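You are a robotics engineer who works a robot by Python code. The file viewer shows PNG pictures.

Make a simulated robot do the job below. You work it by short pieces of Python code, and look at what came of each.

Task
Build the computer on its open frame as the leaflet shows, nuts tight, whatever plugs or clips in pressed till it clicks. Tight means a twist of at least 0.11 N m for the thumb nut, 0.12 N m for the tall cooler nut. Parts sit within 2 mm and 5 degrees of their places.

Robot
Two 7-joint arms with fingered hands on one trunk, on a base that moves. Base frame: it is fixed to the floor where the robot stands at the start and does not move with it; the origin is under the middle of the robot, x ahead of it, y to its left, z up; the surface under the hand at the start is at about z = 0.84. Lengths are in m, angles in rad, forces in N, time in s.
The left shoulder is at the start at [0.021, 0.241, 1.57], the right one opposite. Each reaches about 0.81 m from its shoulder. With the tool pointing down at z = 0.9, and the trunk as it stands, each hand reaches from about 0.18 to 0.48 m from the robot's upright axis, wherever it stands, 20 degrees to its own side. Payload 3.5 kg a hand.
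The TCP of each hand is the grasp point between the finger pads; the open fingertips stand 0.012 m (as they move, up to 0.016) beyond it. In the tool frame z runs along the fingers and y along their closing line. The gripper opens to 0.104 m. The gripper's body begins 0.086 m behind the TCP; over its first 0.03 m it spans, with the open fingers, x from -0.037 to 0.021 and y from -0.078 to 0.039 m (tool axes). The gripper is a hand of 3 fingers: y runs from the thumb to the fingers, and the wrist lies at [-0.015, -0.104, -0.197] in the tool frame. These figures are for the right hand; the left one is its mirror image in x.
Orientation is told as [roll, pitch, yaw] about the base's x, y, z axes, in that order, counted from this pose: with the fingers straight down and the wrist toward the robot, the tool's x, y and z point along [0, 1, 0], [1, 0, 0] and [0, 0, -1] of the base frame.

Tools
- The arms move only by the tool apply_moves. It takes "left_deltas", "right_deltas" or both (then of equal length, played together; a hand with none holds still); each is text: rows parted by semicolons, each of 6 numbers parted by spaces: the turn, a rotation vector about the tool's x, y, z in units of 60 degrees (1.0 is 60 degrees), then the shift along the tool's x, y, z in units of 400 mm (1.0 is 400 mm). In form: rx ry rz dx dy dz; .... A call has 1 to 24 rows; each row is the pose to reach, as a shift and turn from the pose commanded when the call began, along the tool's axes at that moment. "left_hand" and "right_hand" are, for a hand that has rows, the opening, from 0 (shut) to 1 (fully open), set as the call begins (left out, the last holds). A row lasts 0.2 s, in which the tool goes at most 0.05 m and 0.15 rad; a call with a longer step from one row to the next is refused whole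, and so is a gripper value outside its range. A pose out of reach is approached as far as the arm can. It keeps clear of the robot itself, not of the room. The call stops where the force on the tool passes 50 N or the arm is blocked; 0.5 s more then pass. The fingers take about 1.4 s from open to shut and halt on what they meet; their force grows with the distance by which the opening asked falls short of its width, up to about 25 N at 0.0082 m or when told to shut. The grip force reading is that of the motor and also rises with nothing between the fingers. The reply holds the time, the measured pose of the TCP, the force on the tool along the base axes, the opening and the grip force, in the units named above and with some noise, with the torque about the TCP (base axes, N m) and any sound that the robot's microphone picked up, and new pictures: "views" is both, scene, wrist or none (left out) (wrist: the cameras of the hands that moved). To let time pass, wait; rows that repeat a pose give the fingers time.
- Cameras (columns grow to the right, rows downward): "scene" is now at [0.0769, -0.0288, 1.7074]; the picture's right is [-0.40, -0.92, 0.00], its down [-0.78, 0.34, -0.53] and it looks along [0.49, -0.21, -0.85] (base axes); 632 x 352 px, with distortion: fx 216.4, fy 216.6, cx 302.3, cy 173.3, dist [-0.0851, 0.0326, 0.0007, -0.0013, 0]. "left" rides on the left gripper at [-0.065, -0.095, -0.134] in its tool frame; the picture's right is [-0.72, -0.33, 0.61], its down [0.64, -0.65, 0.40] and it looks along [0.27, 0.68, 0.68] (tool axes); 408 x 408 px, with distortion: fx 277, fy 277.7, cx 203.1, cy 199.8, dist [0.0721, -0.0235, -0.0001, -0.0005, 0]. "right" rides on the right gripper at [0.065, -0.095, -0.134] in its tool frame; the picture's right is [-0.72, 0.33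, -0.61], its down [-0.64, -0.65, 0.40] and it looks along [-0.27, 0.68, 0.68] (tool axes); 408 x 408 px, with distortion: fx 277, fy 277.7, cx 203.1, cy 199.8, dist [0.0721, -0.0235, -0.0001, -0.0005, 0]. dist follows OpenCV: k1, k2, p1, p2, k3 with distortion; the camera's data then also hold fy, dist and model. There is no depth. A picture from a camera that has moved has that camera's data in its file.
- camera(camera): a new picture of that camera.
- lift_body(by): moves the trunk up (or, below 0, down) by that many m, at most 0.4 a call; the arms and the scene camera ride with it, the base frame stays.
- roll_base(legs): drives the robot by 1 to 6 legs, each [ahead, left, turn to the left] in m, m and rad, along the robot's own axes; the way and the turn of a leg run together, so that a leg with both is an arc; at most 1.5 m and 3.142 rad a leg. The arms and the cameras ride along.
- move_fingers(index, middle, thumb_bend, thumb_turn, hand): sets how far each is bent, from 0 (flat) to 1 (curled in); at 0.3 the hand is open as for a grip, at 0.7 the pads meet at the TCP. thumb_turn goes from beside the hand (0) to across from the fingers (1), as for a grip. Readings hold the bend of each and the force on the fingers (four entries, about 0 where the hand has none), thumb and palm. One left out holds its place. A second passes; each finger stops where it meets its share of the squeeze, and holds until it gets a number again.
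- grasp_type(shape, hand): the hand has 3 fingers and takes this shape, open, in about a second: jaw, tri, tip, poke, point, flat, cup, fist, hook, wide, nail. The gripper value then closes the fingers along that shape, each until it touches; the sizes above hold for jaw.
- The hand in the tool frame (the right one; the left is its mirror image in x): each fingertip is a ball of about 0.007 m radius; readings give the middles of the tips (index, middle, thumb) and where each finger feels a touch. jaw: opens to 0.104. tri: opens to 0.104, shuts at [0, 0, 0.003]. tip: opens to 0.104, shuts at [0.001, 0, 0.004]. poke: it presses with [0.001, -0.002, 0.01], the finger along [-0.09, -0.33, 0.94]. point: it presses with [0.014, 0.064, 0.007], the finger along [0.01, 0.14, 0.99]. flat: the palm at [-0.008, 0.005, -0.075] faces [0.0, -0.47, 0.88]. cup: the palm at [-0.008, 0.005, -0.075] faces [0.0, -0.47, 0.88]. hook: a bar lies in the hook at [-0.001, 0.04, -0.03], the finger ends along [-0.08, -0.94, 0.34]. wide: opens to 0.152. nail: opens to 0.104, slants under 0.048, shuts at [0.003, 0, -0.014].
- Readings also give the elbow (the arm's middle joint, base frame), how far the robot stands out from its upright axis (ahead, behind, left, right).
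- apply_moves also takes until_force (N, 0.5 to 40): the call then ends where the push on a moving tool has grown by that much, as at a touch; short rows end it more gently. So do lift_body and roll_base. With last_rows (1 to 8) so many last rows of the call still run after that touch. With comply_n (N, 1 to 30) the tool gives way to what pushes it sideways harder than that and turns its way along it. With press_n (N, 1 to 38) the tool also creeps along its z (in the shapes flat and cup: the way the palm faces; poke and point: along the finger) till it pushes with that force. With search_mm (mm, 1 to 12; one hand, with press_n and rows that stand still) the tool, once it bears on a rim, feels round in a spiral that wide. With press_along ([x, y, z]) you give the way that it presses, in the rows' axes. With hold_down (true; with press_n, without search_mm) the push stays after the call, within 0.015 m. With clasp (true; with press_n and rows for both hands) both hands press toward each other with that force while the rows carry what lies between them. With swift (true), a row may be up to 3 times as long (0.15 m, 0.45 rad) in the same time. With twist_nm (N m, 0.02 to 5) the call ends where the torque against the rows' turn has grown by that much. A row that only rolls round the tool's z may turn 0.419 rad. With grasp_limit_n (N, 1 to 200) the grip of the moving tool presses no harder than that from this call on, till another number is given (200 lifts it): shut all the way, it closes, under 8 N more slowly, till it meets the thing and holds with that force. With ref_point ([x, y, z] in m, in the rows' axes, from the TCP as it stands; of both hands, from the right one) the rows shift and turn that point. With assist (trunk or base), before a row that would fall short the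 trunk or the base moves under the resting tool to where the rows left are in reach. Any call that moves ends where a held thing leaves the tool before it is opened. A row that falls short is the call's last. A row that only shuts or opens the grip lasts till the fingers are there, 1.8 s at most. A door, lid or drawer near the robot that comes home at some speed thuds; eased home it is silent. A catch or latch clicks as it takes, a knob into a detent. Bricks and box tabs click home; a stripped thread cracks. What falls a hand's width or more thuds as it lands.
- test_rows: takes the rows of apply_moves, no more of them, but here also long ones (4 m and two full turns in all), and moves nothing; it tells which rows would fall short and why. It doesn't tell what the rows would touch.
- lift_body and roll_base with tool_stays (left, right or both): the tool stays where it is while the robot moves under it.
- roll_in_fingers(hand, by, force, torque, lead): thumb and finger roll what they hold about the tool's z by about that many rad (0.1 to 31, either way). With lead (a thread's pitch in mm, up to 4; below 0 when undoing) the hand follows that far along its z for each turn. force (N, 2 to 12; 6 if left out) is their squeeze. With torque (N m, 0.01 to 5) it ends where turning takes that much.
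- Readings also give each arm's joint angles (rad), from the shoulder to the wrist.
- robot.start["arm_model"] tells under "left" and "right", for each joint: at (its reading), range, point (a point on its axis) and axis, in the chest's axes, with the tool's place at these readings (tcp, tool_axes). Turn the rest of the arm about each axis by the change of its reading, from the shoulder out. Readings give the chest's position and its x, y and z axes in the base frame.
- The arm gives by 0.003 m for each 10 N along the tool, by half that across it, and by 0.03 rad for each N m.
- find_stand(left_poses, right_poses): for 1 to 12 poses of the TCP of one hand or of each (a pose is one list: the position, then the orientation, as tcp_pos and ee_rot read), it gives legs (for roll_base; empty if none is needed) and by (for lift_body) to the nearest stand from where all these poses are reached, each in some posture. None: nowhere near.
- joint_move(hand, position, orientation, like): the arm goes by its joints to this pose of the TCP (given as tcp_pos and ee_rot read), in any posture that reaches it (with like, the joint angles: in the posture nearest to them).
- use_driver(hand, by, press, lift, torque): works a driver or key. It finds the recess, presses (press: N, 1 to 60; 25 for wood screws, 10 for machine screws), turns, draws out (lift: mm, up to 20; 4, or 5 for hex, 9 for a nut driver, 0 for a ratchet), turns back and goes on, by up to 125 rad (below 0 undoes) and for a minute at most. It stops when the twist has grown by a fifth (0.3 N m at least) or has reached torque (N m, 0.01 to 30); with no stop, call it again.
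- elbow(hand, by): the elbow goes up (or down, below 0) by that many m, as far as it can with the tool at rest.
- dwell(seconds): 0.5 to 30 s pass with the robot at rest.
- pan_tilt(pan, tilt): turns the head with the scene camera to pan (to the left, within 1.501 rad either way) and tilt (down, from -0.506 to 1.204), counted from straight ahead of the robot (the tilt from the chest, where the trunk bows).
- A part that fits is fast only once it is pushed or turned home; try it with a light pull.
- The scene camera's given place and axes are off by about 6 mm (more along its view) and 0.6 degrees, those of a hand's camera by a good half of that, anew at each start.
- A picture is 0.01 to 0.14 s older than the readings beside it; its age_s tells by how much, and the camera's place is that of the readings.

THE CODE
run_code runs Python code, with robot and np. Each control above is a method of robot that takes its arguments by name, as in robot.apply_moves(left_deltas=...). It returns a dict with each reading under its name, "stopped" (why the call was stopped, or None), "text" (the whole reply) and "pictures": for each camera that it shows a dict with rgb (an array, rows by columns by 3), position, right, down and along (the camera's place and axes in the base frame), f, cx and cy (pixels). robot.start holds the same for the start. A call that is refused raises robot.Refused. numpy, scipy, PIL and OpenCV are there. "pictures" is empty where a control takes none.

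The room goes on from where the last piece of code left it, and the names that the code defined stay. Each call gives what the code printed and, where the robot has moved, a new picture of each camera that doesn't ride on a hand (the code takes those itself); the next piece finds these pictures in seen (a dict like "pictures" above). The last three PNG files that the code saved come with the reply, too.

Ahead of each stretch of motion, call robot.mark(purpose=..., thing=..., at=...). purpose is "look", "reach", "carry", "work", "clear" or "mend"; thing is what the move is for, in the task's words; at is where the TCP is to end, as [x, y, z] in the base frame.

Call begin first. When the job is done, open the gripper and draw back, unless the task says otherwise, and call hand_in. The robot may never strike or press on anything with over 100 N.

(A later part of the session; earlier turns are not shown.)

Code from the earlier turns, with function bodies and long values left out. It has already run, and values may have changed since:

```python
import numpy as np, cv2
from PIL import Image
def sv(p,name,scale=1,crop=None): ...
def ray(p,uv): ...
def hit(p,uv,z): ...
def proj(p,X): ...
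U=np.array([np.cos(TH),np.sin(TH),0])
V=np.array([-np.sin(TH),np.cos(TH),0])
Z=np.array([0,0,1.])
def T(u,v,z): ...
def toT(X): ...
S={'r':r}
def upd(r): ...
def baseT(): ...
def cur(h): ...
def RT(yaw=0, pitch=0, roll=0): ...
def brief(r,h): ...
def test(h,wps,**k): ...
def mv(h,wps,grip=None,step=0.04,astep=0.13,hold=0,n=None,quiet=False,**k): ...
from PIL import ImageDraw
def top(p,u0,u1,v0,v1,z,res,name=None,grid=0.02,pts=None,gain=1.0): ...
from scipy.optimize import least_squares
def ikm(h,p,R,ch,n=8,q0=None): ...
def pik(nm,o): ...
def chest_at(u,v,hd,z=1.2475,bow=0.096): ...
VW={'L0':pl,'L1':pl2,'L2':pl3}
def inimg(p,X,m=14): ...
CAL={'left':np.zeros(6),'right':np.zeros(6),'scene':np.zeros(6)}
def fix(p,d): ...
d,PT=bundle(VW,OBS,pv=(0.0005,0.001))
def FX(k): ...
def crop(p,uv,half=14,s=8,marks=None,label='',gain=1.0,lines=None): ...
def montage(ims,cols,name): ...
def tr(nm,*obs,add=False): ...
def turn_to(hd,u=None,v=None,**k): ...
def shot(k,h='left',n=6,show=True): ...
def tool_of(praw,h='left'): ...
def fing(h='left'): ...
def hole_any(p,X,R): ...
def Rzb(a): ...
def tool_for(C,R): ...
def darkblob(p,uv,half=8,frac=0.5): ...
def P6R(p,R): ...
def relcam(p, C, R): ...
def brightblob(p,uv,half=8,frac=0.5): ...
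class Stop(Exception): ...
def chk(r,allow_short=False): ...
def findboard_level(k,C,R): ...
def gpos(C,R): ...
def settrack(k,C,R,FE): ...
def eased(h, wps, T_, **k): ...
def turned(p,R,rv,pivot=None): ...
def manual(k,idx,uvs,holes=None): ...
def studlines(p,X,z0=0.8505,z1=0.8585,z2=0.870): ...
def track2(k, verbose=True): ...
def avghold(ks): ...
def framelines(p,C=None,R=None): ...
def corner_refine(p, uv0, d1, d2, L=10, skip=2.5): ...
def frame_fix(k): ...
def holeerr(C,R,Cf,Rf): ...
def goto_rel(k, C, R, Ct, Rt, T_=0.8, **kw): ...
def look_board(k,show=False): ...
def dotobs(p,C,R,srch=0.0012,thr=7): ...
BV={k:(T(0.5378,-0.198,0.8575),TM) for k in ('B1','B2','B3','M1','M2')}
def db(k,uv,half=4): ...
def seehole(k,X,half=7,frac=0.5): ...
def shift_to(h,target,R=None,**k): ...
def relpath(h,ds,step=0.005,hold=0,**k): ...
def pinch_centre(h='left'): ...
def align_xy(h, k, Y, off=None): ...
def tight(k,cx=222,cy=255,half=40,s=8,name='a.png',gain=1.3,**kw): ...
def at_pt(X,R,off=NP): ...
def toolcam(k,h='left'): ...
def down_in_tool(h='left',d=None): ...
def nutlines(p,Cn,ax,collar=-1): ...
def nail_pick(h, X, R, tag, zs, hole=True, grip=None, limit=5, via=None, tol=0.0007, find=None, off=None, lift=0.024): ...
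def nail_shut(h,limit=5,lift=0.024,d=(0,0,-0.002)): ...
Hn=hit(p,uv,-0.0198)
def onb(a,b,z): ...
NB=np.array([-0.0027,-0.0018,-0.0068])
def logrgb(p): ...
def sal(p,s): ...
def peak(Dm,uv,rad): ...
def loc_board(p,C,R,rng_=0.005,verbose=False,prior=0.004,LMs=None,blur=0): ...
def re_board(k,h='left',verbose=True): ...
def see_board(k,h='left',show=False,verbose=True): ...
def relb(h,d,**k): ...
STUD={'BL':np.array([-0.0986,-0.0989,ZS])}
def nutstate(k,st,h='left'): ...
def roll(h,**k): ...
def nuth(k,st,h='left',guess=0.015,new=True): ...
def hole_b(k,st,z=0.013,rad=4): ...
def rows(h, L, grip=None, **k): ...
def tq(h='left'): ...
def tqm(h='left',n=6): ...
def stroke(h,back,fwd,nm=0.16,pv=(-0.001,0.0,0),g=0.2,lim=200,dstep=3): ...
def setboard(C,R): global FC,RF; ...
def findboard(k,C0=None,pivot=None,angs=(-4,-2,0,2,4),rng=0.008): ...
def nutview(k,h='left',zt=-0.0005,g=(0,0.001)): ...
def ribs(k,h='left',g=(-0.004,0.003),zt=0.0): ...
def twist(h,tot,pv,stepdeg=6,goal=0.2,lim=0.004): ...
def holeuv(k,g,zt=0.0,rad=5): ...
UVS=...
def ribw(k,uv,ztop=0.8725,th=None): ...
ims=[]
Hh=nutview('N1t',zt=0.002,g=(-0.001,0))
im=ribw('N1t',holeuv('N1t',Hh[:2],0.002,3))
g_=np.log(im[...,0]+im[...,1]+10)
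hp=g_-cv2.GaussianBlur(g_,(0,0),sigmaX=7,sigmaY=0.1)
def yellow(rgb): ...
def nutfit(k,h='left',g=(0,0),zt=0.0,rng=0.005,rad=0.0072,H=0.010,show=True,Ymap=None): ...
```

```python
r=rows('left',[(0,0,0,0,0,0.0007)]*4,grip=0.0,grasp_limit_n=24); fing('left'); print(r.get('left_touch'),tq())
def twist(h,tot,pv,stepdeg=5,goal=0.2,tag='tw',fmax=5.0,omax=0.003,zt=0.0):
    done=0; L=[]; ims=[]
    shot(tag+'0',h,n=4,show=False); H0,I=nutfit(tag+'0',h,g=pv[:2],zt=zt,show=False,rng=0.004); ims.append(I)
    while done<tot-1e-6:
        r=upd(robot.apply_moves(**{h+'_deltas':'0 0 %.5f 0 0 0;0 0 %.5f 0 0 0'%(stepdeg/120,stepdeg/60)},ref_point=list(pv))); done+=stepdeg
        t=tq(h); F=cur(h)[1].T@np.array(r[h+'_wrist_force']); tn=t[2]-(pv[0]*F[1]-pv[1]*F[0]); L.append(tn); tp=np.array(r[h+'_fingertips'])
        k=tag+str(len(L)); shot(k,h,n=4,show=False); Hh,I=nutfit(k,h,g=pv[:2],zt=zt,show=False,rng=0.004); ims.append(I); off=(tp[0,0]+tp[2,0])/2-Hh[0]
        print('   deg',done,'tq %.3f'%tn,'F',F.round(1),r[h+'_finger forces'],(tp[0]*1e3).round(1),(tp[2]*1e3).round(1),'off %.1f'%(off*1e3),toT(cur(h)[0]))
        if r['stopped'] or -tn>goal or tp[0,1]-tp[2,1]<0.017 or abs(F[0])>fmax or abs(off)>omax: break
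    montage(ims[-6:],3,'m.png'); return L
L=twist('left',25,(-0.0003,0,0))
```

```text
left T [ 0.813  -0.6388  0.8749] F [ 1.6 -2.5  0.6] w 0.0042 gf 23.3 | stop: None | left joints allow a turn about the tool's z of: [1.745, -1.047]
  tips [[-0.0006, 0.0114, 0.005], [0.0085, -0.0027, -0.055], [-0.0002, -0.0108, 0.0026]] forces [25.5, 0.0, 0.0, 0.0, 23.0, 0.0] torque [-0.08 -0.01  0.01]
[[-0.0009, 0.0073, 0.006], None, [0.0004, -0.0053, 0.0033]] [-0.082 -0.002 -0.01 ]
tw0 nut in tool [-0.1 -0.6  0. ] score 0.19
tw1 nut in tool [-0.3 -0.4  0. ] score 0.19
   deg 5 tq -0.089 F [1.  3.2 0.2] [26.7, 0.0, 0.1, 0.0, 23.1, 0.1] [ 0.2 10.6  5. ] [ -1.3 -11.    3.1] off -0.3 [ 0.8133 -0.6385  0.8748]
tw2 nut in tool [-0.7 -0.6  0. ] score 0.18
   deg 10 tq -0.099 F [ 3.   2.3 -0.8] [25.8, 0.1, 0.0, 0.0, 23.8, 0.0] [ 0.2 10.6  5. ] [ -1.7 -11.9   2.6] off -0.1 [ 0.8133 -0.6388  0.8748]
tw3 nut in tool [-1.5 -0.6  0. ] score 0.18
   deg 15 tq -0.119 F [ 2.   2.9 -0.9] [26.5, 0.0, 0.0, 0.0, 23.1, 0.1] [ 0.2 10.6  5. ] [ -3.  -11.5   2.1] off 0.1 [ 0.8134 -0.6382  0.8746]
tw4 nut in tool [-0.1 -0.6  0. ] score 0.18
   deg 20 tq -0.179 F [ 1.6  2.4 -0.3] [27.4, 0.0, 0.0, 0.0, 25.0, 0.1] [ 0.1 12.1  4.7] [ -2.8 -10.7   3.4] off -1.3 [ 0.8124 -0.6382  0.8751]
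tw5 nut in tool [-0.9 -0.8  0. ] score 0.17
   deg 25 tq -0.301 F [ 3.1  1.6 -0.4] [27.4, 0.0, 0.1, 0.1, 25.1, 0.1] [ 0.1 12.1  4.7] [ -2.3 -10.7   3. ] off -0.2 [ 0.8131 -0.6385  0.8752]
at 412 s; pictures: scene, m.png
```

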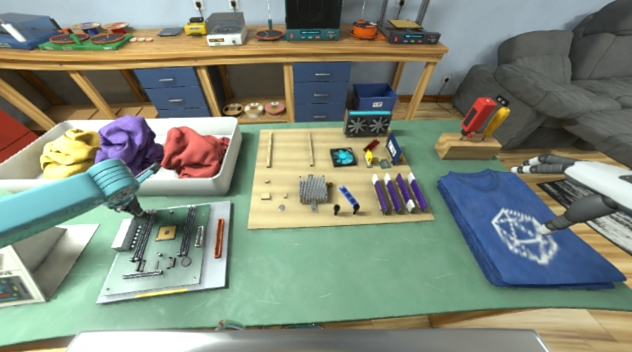

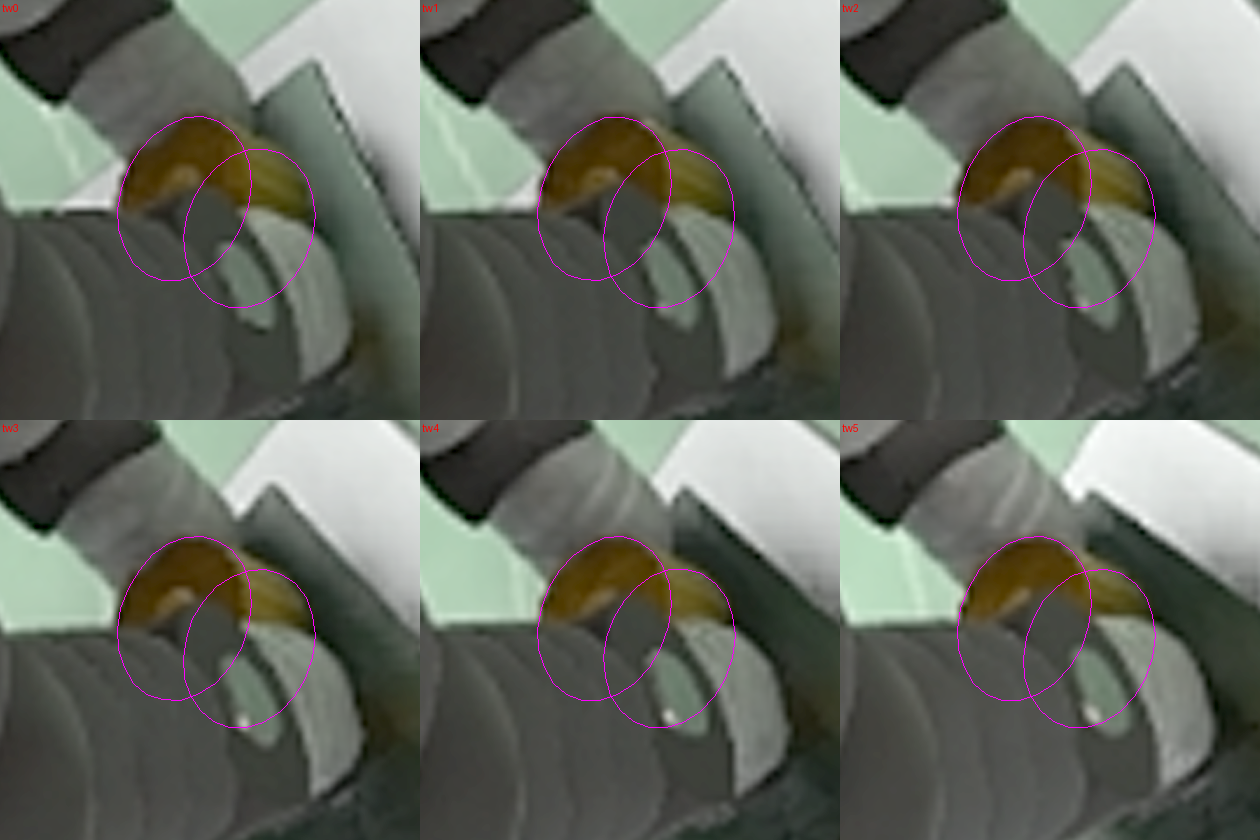

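```python
print([l for l in S['r']['text'].split('\n') if 'sound' in l.lower() or 'heard' in l.lower()], S['r']['left_ft_torque'])
p,R=cur('left')
robot.mark(purpose='clear',thing='thumb nut',at=[float(x) for x in p+0.05*Z])
r=rows('left',[(0,0,-2,0,0,0),(0,0,-3,0,0,0),(0,0,-3,0,0,-0.004),(0,0,-3,0,0,-0.02),(0,0,-3,0,0,-0.05)],grip=0.24); fing('left')
shot('N1v'); pb,tb,Rtb,o=re_board('N1v'); print(hole_b('N1v','BL')[0]*1e3)
print(Hn,NB if 'NB' in globals() else None)
```

```text
[] [-0.23, 0.01, 0.3]
left T [ 0.812  -0.6379  0.9228] F [ 0.2 -0.6  0.1] w 0.0265 gf 0.1 | stop: None | left joints allow a turn about the tool's z of: [1.396, -1.396]
  tips [[0.0006, 0.0198, 0.0044], [0.0072, -0.0047, -0.0491], [0.0003, -0.0203, 0.0033]] forces [0.1, 0.0, 0.0, 0.0, 0.0, 0.1] torque [-0.01 -0.03  0.02]
board: shift [ 3.  -2.8 -2.6] turn [-0.02  0.12  0.56] n 7/8 rms 0.22
[-98.1762 -98.8369  13.    ]
[-0.0028 -0.0019 -0.0198] [-0.0027 -0.0018 -0.0068]
at 413 s; pictures: scene, l.png
```

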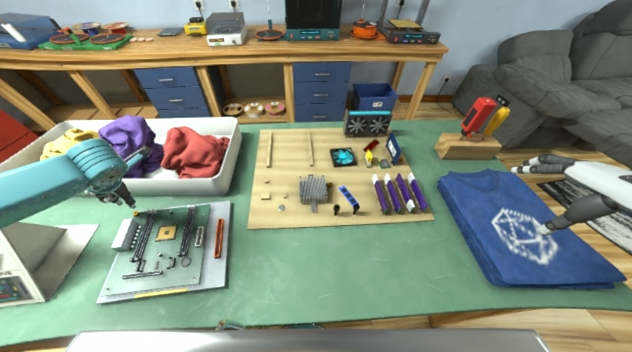

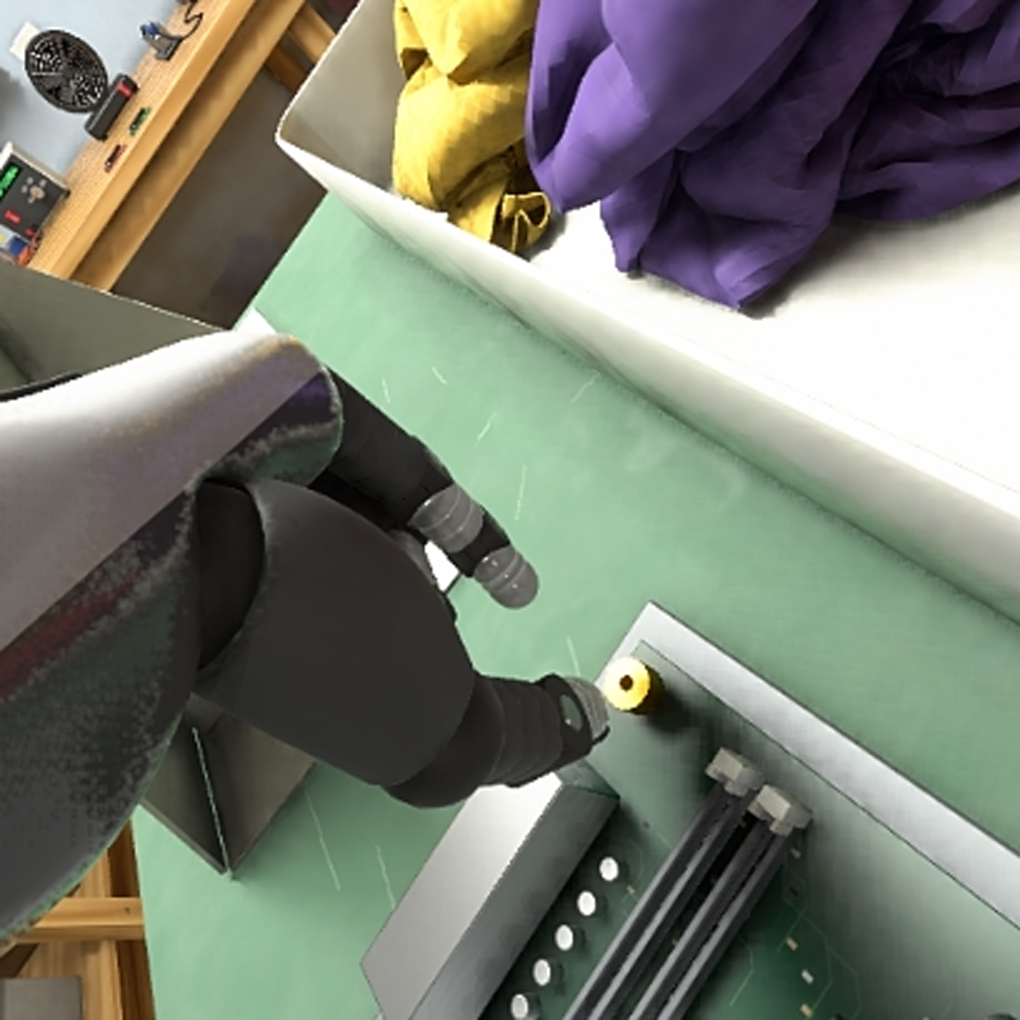

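```python
setboard(*BV['N1v'])
pc=toolcam('N1a','left')
def hitx(p,uv,x):
    d=ray(p,uv)[0]; t=(x-p['position'][0])/d[0]; return p['position']+t*d
for n,uv,x in (('mid DIP',(432,603),0.002),('mid low',(440,632),0.009),('mid PIP',(395,548),0.009),('idx tip',(480,555),-0.003),('idx DIP',(472,512),-0.009),('idx mid',(425,490),-0.003),('idx PIP',(405,430),-0.008),('th IP',(573,742),-0.011),('th tip',(528,672),-0.003),('th seg',(490,775),-0.003),('th mcp',(405,820),-0.003),('th low',(590,785),-0.003)):
    print(n,(hitx(pc,np.array(uv)/2.5,x)*1e3).round(1))
X2=T(0.7218,-0.0698,0.857)
print([(k,np.round(proj(FX(k),X2)).tolist(),round(float(np.linalg.norm(FX(k)['position']-X2)),2)) for k in VW if not k.startswith(('N1','tw')) and inimg(FX(k),X2,10) and (X2-FX(k)['position'])@FX(k)['along']>0])
```

```text
board now [ 0.9028 -0.533   0.8614] yaw 4.67
mid DIP [  2.   -0.8 -32.8]
mid low [  9.    0.  -22.8]
mid PIP [  9.   23.8 -30. ]
idx tip [ -3.   19.2 -12.9]
idx DIP [ -9.   25.9 -19.5]
idx mid [ -3.   35.6 -27.1]
idx PIP [ -8.   50.2 -34.4]
th IP [-11.  -40.3 -23.3]
th tip [ -3.  -16.7 -13.4]
th seg [ -3.  -44.5 -39.9]
th mcp [ -3.  -54.  -62.1]
th low [ -3.  -41.7  -7.5]
[('L2', [110.0, 65.0], 1.42), ('A1', [160.0, 209.0], 0.6), ('A2', [161.0, 209.0], 0.6), ('F1', [114.0, 141.0], 0.73), ('M2', [343.0, 274.0], 0.31), ('B1', [306.0, 16.0], 0.4), ('N2', [368.0, 102.0], 0.22), ('N3', [357.0, 79.0], 0.19), ('N4', [357.0, 80.0], 0.2), ('N5', [356.0, 78.0], 0.2), ('N6', [364.0, 108.0], 0.21), ('N20', [200.0, 111.0], 0.32), ('N21', [157.0, 44.0], 0.29), ('N22', [166.0, 51.0], 0.29), ('N23', [202.0, 109.0], 0.32), ('N24', [200.0, 109.0], 0.32), ('N250', [158.0, 85.0], 0.31), ('N251', [158.0, 82.0], 0.3), ('N26', [172.0, 94.0], 0.31)]
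at 413 s; pictures: none, as the robot has not moved
```

```python
sv(VW['N23'],'a.png',2.5); sv(VW['M2'],'b.png',2.5); top(FX('N23'),0.66,0.84,-0.19,0.03,0.877,0.00025,'c.png')
```

```text
at 413 s; pictures: a.png, b.png, c.png
```

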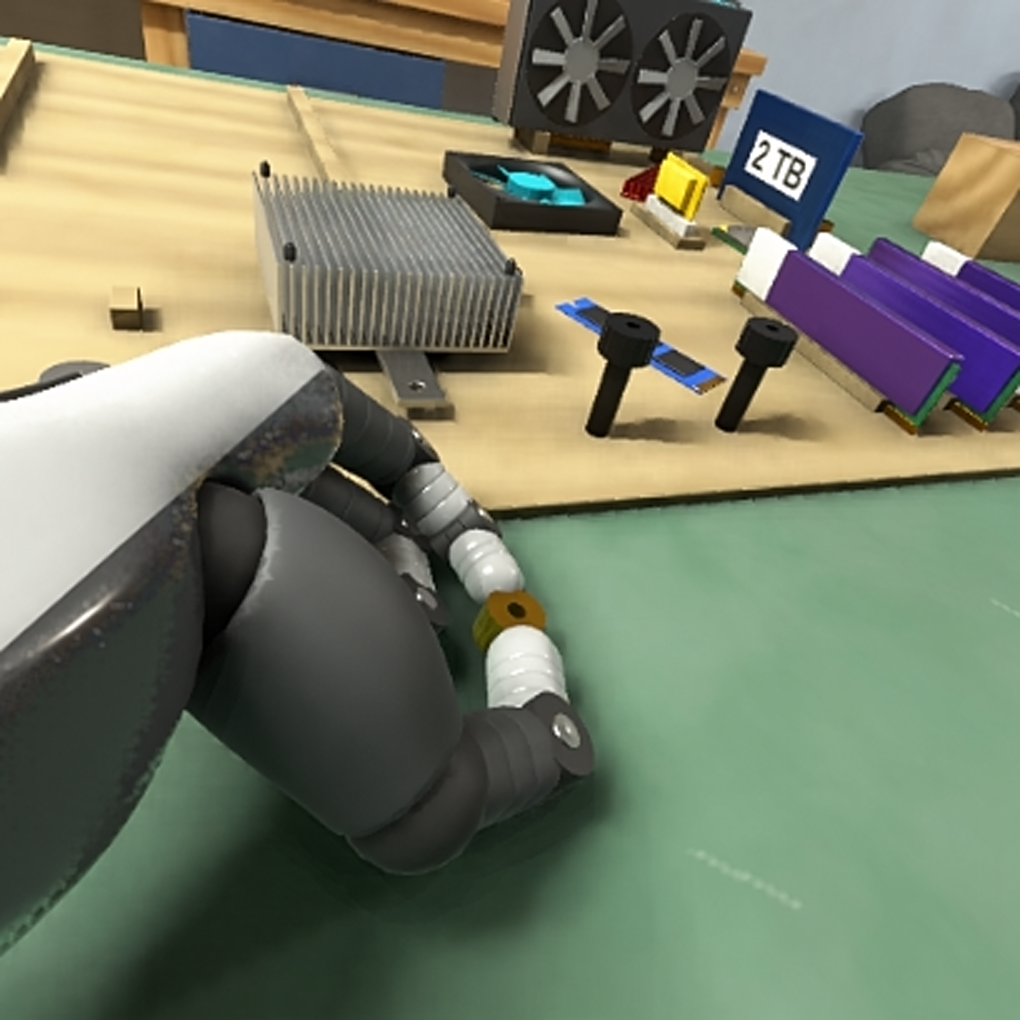

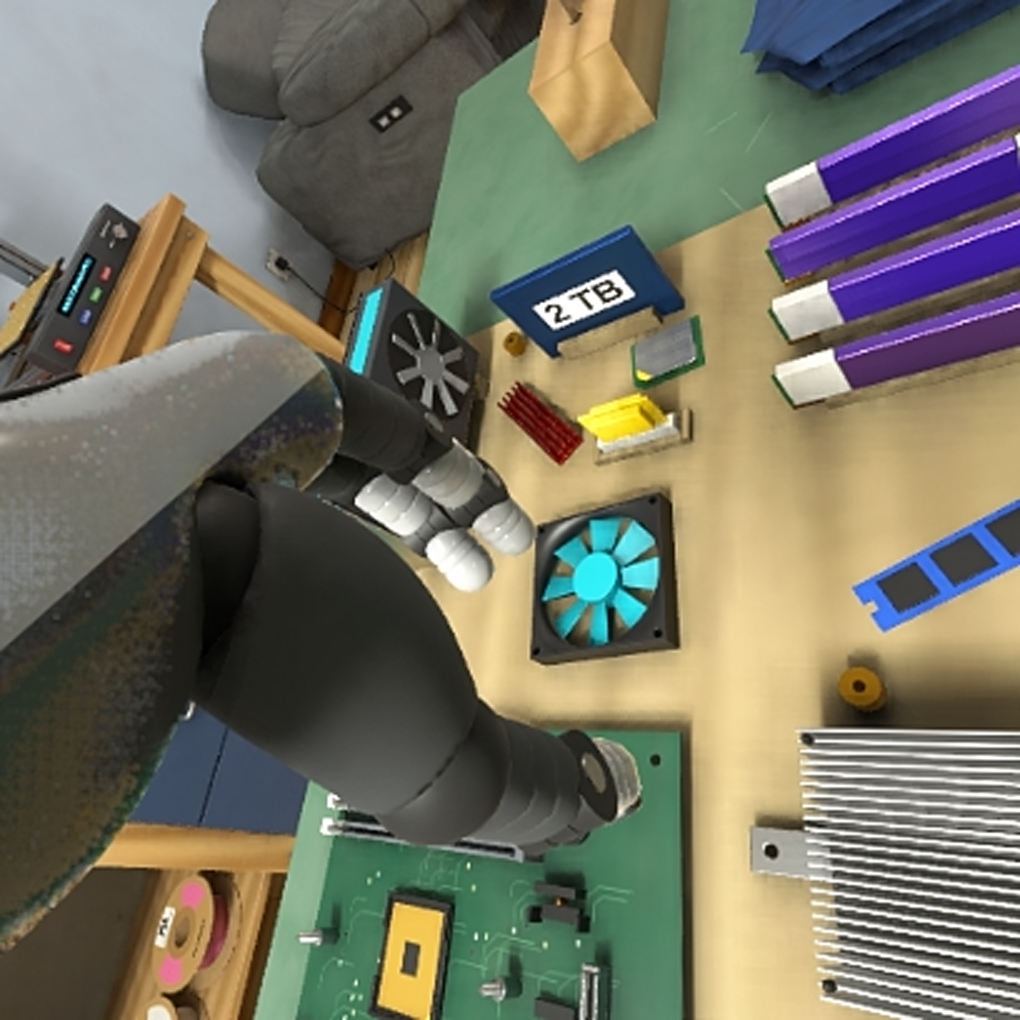

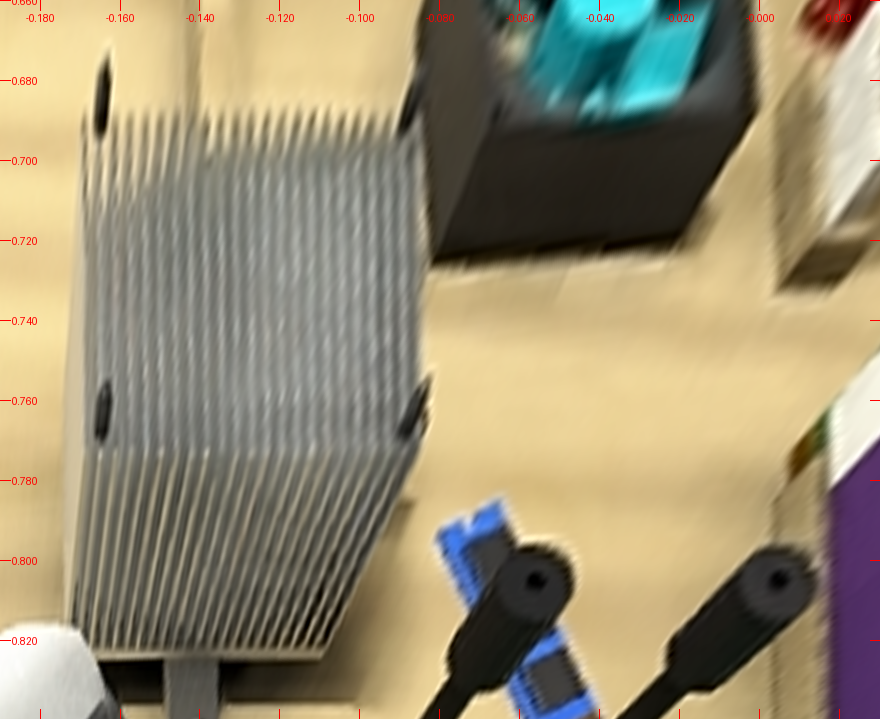

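```python
print(CAL)
shot('r0','right',n=10,show=False)
def flipim(rgb): return cv2.warpAffine(rgb,np.array([[-1,0,2*203.1],[0,1,0.]]),(408,408),flags=cv2.INTER_CUBIC)
a=flipim(VW['r0']['rgb']); b_=VW['L0']['rgb']
Image.fromarray(cv2.resize(np.hstack([a,b_]),None,fx=2,fy=2,interpolation=cv2.INTER_CUBIC)).save('a.png')
print({k:VW['r0'][k] for k in VW['r0'] if k!='rgb'})
```

```text
{'left': array([-0.0001,  0.0004,  0.0015,  0.0013, -0.0006,  0.0026]), 'right': array([0., 0., 0., 0., 0., 0.]), 'scene': array([0., 0., 0., 0., 0., 0.])}
{'position': array([ 1.0748, -0.17  ,  1.1638]), 'right': array([0.1782, 0.7012, 0.6903]), 'down': array([ 0.681 ,  0.4186, -0.6009]), 'along': array([-0.7104,  0.5772, -0.4029]), 'f': 277.0, 'cx': 203.1, 'cy': 199.8, 'fy': 277.7, 'dist': array([ 0.0721, -0.0235, -0.0001, -0.0005,  0.    ]), 'model': 'radial', 'age_s': 0.02}
at 413 s; pictures: a.png
```

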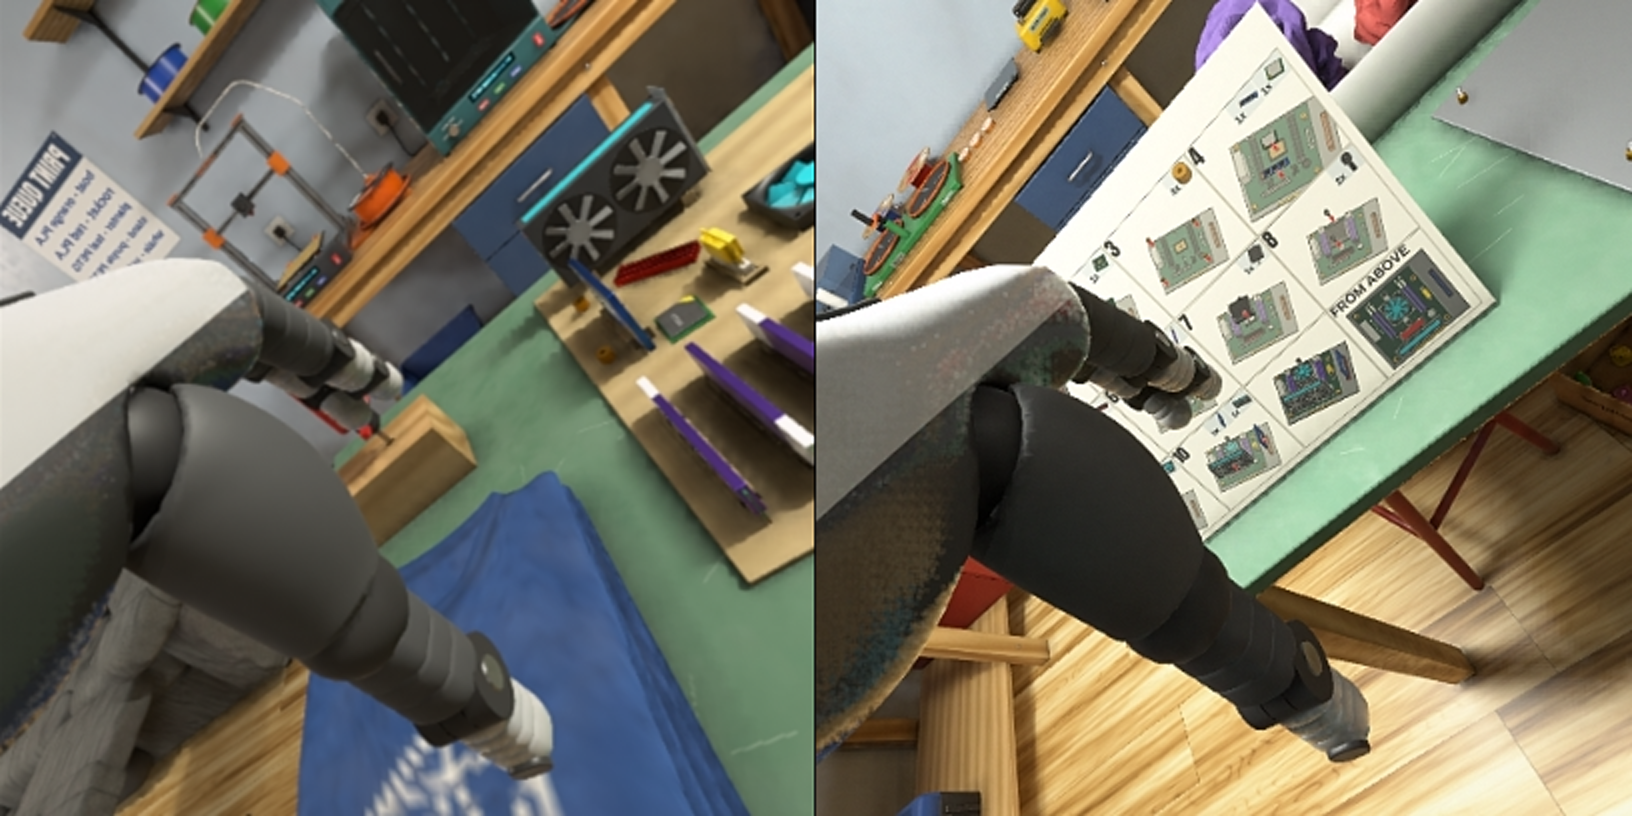

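```python
RFp={'rgb':flipim(VW['r0']['rgb'])}
pairs=[((66.5,192.5),(79.5,192.5)),((65,274),(78.5,271.5)),((119,134),(128,137)),((86,194),(100.5,193)),((245.5,336),(248,329)),((196,190),(198,189)),((181,210),(182,208)),((124,187),(131,189))]
ims=[]
for a_,b_ in pairs: ims.append(crop(RFp,np.array(a_),14,7,gain=1.8,marks=[a_]))
for a_,b_ in pairs: ims.append(crop(VW['L0'],np.array(b_),14,7,gain=2.2,marks=[b_]))
montage(ims,8,'m.png')
```

```text
at 413 s; pictures: m.png
```

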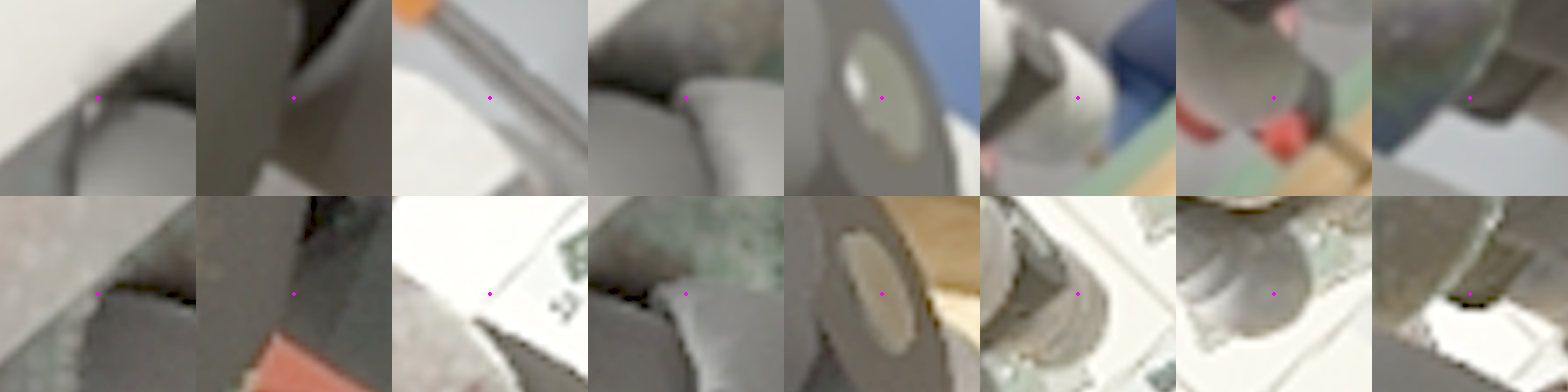

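```python
pl=toolcam('L0','left')
M_=[((65.1,191.6),(80.1,191.2),-0.020,1),((60.9,282.9),(76.1,277.1),-0.014,0.6),((84,193.1),(97.2,191.7),-0.022,0.7),((245.8,335.9),(247.7,328.6),-0.009,0.5),((193.1,187.1),(195.1,187.7),-0.014,0.8),((128.7,190.6),(132.1,191.3),0.008,0.7)]
XP=np.array([hitx(pl,np.array(m[1]),m[2])*[-1,1,1] for m in M_]); UVr=np.array([(2*203.1-m[0][0],m[0][1]) for m in M_]); Wt=np.array([m[3] for m in M_])
print((XP*1e3).round(0))
p_,R_=tool_of(VW['r0'],'right'); pr0=relcam(VW['r0'],p_,R_)
f=lambda d:np.r_[((proj(fix(pr0,d),XP)-UVr)*Wt[:,None]).ravel(),d[:3]/0.004*0.7,d[3:]/0.007*0.7]
s=least_squares(f,np.zeros(6),x_scale=0.001); print((s.x*1e3).round(1),(proj(fix(pr0,s.x),XP)-UVr).round(1))
CAL['right']=s.x
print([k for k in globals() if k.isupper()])
print(list(PTS)[:80] if 'PTS' in globals() else '')
c=FX('r0'); P_=[T(0.511,0.185,0.857),T(0.59,0.21,0.857),T(0.635,0.133,0.85),T(0.615,0.078,0.87)]
montage([crop(c,proj(c,P),30,7,marks=[proj(c,P)]) for P in P_],2,'m.png')
```

```text
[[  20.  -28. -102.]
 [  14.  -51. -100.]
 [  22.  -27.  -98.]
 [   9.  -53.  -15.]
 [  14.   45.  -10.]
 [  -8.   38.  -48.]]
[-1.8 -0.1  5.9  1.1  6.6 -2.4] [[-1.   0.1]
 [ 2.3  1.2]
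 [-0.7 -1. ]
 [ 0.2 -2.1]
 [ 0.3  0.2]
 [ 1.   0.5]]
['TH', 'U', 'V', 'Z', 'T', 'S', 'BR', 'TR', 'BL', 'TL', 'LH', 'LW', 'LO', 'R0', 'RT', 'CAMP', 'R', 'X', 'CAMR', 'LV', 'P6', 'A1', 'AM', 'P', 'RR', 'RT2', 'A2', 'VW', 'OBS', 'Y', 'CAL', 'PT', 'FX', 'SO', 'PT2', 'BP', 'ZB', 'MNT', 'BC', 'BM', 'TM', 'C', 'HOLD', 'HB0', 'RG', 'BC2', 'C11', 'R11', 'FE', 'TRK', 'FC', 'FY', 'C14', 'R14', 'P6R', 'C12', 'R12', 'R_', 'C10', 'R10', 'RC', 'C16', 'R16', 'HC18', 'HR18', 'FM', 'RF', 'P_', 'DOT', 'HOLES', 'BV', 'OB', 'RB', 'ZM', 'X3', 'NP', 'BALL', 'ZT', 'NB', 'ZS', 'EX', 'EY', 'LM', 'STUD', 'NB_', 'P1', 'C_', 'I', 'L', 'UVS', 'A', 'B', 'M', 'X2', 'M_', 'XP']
at 413 s; pictures: m.png
```

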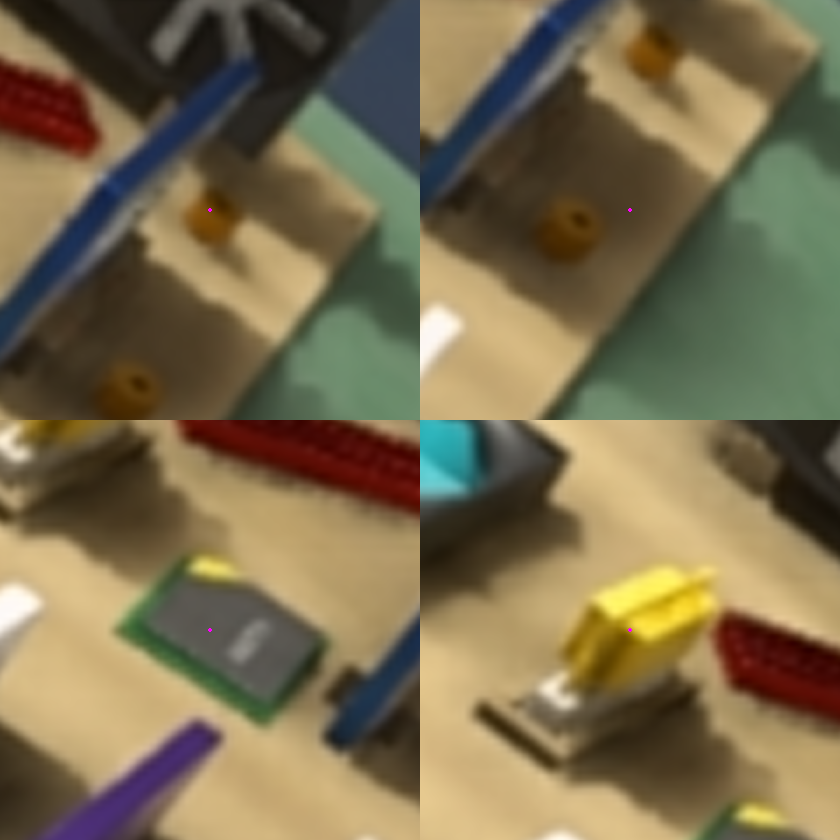

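```python
c=FX('r0'); sv(c,'a.png',5,crop=(0,30,170,230)); c2=FX('M2'); sv(c2,'b.png',5,crop=(120,70,300,200))
P_=T(0.55,0.17,0.87)
print([(k,np.round(proj(FX(k),P_)).tolist(),round(float(np.linalg.norm(FX(k)['position']-P_)),2)) for k in VW if not k.startswith(('N1','tw')) and inimg(FX(k),P_,10) and (P_-FX(k)['position'])@FX(k)['along']>0])
```

```text
[('L2', [89.0, 61.0], 1.7), ('A1', [89.0, 204.0], 0.85), ('A2', [90.0, 204.0], 0.85), ('F1', [67.0, 138.0], 1.0), ('M2', [215.0, 131.0], 0.48), ('B1', [153.0, 60.0], 0.59), ('B2', [147.0, 54.0], 0.59), ('B3', [126.0, 37.0], 0.58), ('B4', [131.0, 42.0], 0.58), ('B5', [156.0, 60.0], 0.59), ('B6', [173.0, 73.0], 0.6), ('B7', [173.0, 73.0], 0.6), ('B8', [173.0, 73.0], 0.6), ('t', [173.0, 73.0], 0.6), ('B9', [122.0, 55.0], 0.58), ('N20', [292.0, 78.0], 0.59), ('N23', [296.0, 67.0], 0.58), ('N24', [295.0, 66.0], 0.58), ('r0', [106.0, 148.0], 0.59)]
at 413 s; pictures: a.png, b.png
```

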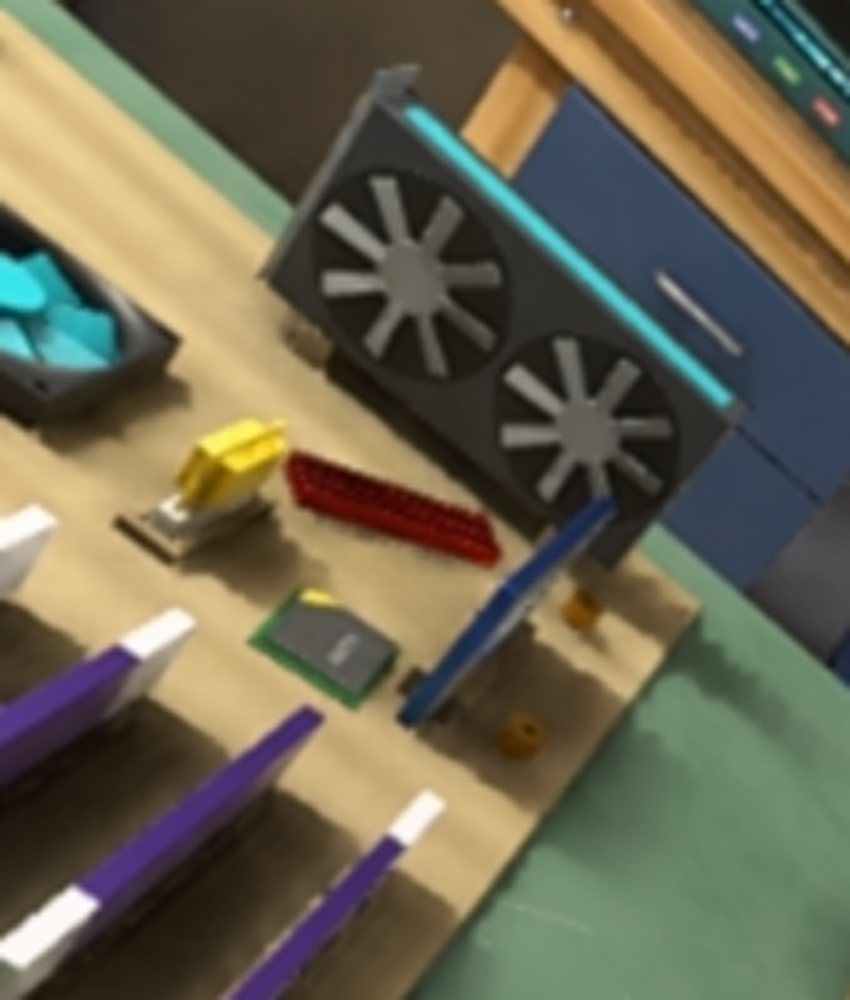

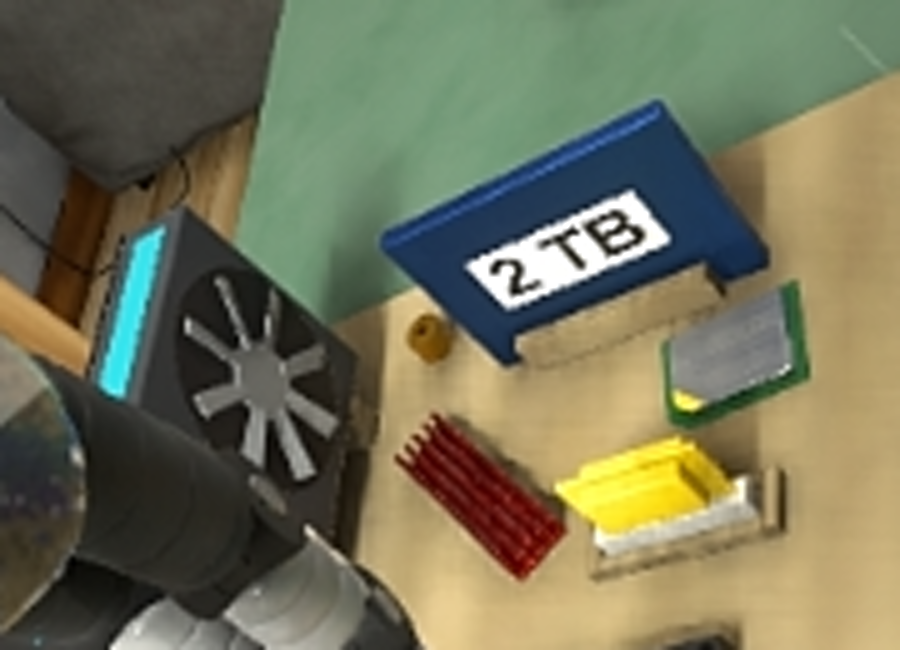

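```python
qa=lambda x,y:('r0',np.array([(x+.5)/5-.5,30+(y+.5)/5-.5])); qb=lambda x,y:('M2',np.array([120+(x+.5)/5-.5,70+(y+.5)/5-.5]))
tr('drv top back',qa(606,500),qb(383,243)); tr('drv top front',qa(505,584),qb(662,108)); tr('drv bot front',qa(400,716),qb(768,263))
tr('gpu top right front',qa(733,424),qb(186,206)); tr('gpu bot right front',qa(606,570),qb(358,357)); tr('gpu fan2',qa(585,430),qb(262,382))
tr('nut3',qa(590,602),qb(423,328)); tr('hs corner',qa(490,520),qb(437,413)); tr('cpu gold',qa(305,590),qb(672,428))
print('nut4',toT(hit(FX('r0'),qa(527,729)[1],0.8585)),'gpu top left',toT(hit(FX('r0'),qa(380,100)[1],PT['gpu top right front'][2])))
print('mat corner',toT(hit(FX('r0'),qa(697,606)[1],0.8455)))
```

```text
drv top back [0.5436 0.168  0.9151] [[-1.1, 0.6], [-1.2, -0.9]]
drv top front [0.644  0.1666 0.9162] [[-1.2, 0.6], [-1.2, -1.0]]
drv bot front [0.6417 0.1666 0.8478] [[-1.9, 0.7], [-1.7, -1.2]]
gpu top right front [0.485  0.1836 0.951 ] [[-1.3, 0.8], [-1.6, -1.3]]
gpu bot right front [0.4852 0.1825 0.8621] [[-1.0, 0.5], [-1.1, -0.8]]
gpu fan2 [0.4864 0.1416 0.906 ] [[-1.1, 0.6], [-1.3, -0.9]]
nut3 [0.5134 0.1864 0.8597] [[-1.2, 0.6], [-1.3, -1.0]]
hs corner [0.5312 0.1385 0.8676] [[-1.9, 0.8], [-1.9, -1.4]]
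cpu gold [0.6112 0.1166 0.8457] [[-1.0, 0.3], [-0.9, -0.6]]
nut4 [0.6115 0.2015 0.8585] gpu top left [0.4799 0.0194 0.951 ]
mat corner [0.4128 0.2244 0.8455]
at 413 s; pictures: none, as the robot has not moved
```

```python
STUD.update({'FL':(0.098,-0.098),'FR':(0.098,0.098),'BR':(-0.070,0.098)}) if 'FL' not in STUD else None
print(STUD)
for hd in (30,45,60):
    ch=chest_at(1.258,-0.18,hd); print('--- heading',hd)
    for nm,P,R in (('nut2 y0',T(0.7218,-0.0698,0.858),RT(0)),('nut2 y15',T(0.7218,-0.0698,0.858),RT(15)),('nut4',T(0.6115,0.2015,0.858),RT(0)),
                   ('FL y110',onb(.098,-.098,.012),RT(110)),('FL y70',onb(.098,-.098,.012),RT(70)),('FL y20',onb(.098,-.098,.012),RT(20)),('FR y110',onb(.098,.098,.012),RT(110)),('FR y20',onb(.098,.098,.012),RT(20))):
        pik(nm,ikm('right',P,R,ch))
```

```text
{'BL': array([-0.0986, -0.0989,  0.0085]), 'FL': (0.098, -0.098), 'FR': (0.098, 0.098), 'BR': (-0.07, 0.098)}
--- heading 30
nut2 y0 err 0.000 marg 0.37 j3 [-0.03  0.3   0.12  2.14  0.   -1.47  0.53] elb [1.05 0.08 0.96]
nut2 y15 err 0.000 marg 0.38 j3 [-0.05  0.29  0.22  2.13  0.21 -1.39  0.21] elb [1.05 0.09 0.96]
nut4 err 0.000 marg 0.98 j5 [-0.14  0.81  0.57  1.45  0.77 -1.02  0.06] elb [1.   0.21 1.05]
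FL y110 err 0.083 marg 0.00 j1 [ 1.12 -0.4  -1.27  0.6   1.11 -0.87 -0.46] elb [ 0.96 -0.24  1.11]
FL y70 err 0.051 marg 0.00 j1 [ 1.2  -0.4  -1.65  0.87 -2.46  0.93 -2.27] elb [ 0.96 -0.24  1.12]
FL y20 err 0.312 marg 0.00 j1 [ 0.99 -0.4  -1.35  0.66  0.09 -1.5   1.53] elb [ 0.98 -0.23  1.08]
FR y110 err 0.000 marg 0.65 j1 [ 0.84  0.25 -1.25  1.8   0.84 -1.14 -0.07] elb [ 0.88 -0.06  1.03]
FR y20 err 0.000 marg 0.09 j1 [ 0.18 -0.31 -0.96  1.75 -0.69 -1.7   0.93] elb [ 1.11 -0.12  0.97]
--- heading 45
nut2 y0 err 0.000 marg 0.22 j3 [-0.22  0.06  0.6   2.29  0.05 -1.43  0.3 ] elb [1.07 0.02 0.95]
nut2 y15 err 0.000 marg 0.25 j3 [-0.3   0.16  0.64  2.26  0.32 -1.35  0.12] elb [1.07 0.06 0.96]
nut4 err 0.000 marg 0.79 j0 [-0.36  0.57  1.14  1.49  0.78 -1.13 -0.2 ] elb [0.99 0.15 1.02]
FL y110 err 0.000 marg 0.34 j1 [ 1.01 -0.06 -1.16  1.14  0.86 -1.   -0.11] elb [ 0.91 -0.25  1.07]
FL y70 err 0.000 marg 0.22 j1 [ 0.83 -0.18 -1.07  1.27  0.16 -1.26  0.69] elb [ 0.96 -0.25  1.04]
FL y20 err 0.068 marg 0.00 j1 [ 0.94 -0.4  -1.14  0.84 -0.06 -1.61  1.55] elb [ 1.   -0.3   1.08]
FR y110 err 0.000 marg 0.46 j3 [ 0.49  0.39 -0.86  2.05  0.66 -1.31 -0.09] elb [ 0.89 -0.07  0.99]
FR y20 err 0.000 marg 0.16 j1 [ 0.07 -0.24 -0.79  1.95 -0.8  -1.74  0.92] elb [ 1.1  -0.12  0.96]
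--- heading 60
nut2 y0 err 0.000 marg 0.17 j3 [-0.25 -0.17  1.1   2.35  0.21 -1.38  0.07] elb [ 1.09 -0.04  0.96]
nut2 y15 err 0.000 marg 0.21 j3 [ 1.23  0.13  2.24  2.3  -0.22 -1.64 -1.85] elb [ 0.84 -0.3   1.1 ]
nut4 err 0.000 marg 0.76 j5 [-0.38  0.43  1.66  1.38  0.76 -1.25 -0.51] elb [0.95 0.07 1.01]
FL y110 err 0.000 marg 0.67 j1 [ 0.87  0.27 -1.01  1.52  0.73 -1.1   0.08] elb [ 0.86 -0.27  1.04]
FL y70 err 0.000 marg 0.46 j1 [ 0.66  0.05 -0.85  1.59  0.05 -1.42  0.7 ] elb [ 0.94 -0.26  1.  ]
FL y20 err 0.000 marg 0.10 j1 [ 0.66 -0.3  -0.72  1.26 -0.49 -1.76  1.34] elb [ 1.03 -0.31  1.02]
FR y110 err 0.000 marg 0.24 j3 [ 0.19  0.55 -0.57  2.27  0.58 -1.33 -0.02] elb [ 0.87 -0.08  0.98]
FR y20 err 0.000 marg 0.21 j1 [-0.07 -0.19 -0.61  2.15 -0.88 -1.76  0.92] elb [ 1.1  -0.12  0.95]
at 413 s; pictures: none, as the robot has not moved
```

```python
def bodypt(ahead,left,z):
    b=baseT(); f=np.array([np.cos(b[2]),np.sin(b[2])]); l=np.array([-f[1],f[0]]); w=b[:2]+ahead*f+left*l; return T(w[0],w[1],z)
hd=np.degrees(baseT()[2]-np.pi); hd=(hd+180)%360-180; print(hd)
ch=chest_at(*baseT()[:2],hd)
for a_,l_,z_,yw,pt_ in ((0.30,0.33,1.06,20,25),(0.33,0.33,1.06,20,25),(0.33,0.36,1.05,30,25),(0.30,0.38,1.05,30,30)):
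    pik(str((a_,l_,z_,yw,pt_)),ikm('left',bodypt(a_,l_,z_),RT(hd+yw,pt_),ch,q0=S['r']['left_joint angles']))
wL=[(cur('left')[0]+T(0.02,0.02,0.05),RT(65,5)),(bodypt(0.33,0.36,1.05),RT(hd+30,25))]
test('left',wL)
```

```text
-2.4403792889578995
(0.3, 0.33, 1.06, 20, 25) err 0.552 marg 0.00 j1 [ 0.96  2.57 -1.49  2.51 -0.15 -0.97  1.94] elb [ 1.36 -0.62  1.4 ]
(0.33, 0.33, 1.06, 20, 25) err 0.396 marg 0.00 j0 [ 2.97  2.57 -2.44  2.51 -2.64  1.96  3.  ] elb [ 1.23 -0.6   1.01]
(0.33, 0.36, 1.05, 30, 25) err 0.319 marg 0.00 j3 [-0.32  0.15  0.32  2.51 -0.12 -1.63  0.35] elb [ 1.28 -0.48  0.96]
(0.3, 0.38, 1.05, 30, 30) err 0.523 marg 0.00 j3 [ 0.61  2.38 -1.35  2.51 -0.31 -1.45  2.19] elb [ 1.28 -0.65  1.42]
test left 8 left hand would fall short: row 5, 6, 7, 8 (row 5: joint 4 at its end (1 is at the shoulder); short by 0.012 m and 0.052 rad; the last pose is in reach with the trunk moved by 0.15 m; with assist the robot looks for a place from which the rows are in reach)
left fingertips at the last pose, as now bent (base frame): [[0.664, -0.804, 1.057], [0.709, -0.806, 1.095], [0.701, -0.799, 1.041]]
at 413 s; pictures: scene
```

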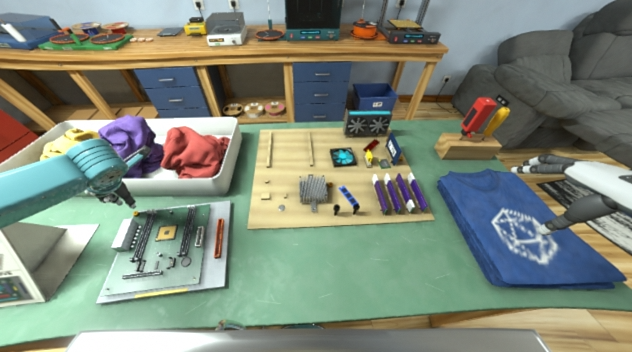

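```python
wL=[(cur('left')[0]+T(0.02,0.01,0.04),RT(70,0)),(bodypt(0.36,0.38,0.99),RT(hd+50,5))]
r_=test('left',wL)
if 'every row' in r_['text']:
    robot.mark(purpose='clear',thing='thumb nut',at=[float(x) for x in wL[-1][0]])
    chk(mv('left',wL))
    robot.mark(purpose='reach',thing='thumb nut',at=[float(x) for x in T(0.7218,-0.0698,0.87)])
    r=turn_to(50); print(r['stopped']); brief(r,'right'); brief(r,'left'); print(r['right_joint angles'],r['right_ee_rot'])
    shot('r1','right')
```

```text
test left 5 every row is in reach
left fingertips at the last pose, as now bent (base frame): [[0.631, -0.818, 0.99], [0.66, -0.811, 1.041], [0.666, -0.799, 0.987]]
left T [ 0.882  -0.5446  0.9908] F [-1.1 -0.2  0.5] w 0.0265 gf 0.0 | stop: None | left joints allow a turn about the tool's z of: [0.0, -0.175]
   err mm [-0.   1.1  0.8] deg 0.36
legs [[0.0, 0.0, 0.915]] stopped None baseT [ 1.2583 -0.1805 -2.274 ]
None
right T [ 0.7072 -0.1605  1.0702] F [ 0.3  0.5 -0.2] w 0.1036 gf 0.0 | stop: None | 
left T [ 1.316  -0.7013  0.9916] F [ 0.9  0.6 -0.9] w 0.0265 gf 0.0 | stop: None | 
[-0.62, 0.754, 1.061, 2.485, 1.129, -1.131, 0.168] [-0.003, -0.346, -2.61]
at 418 s; pictures: scene, l.png
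```

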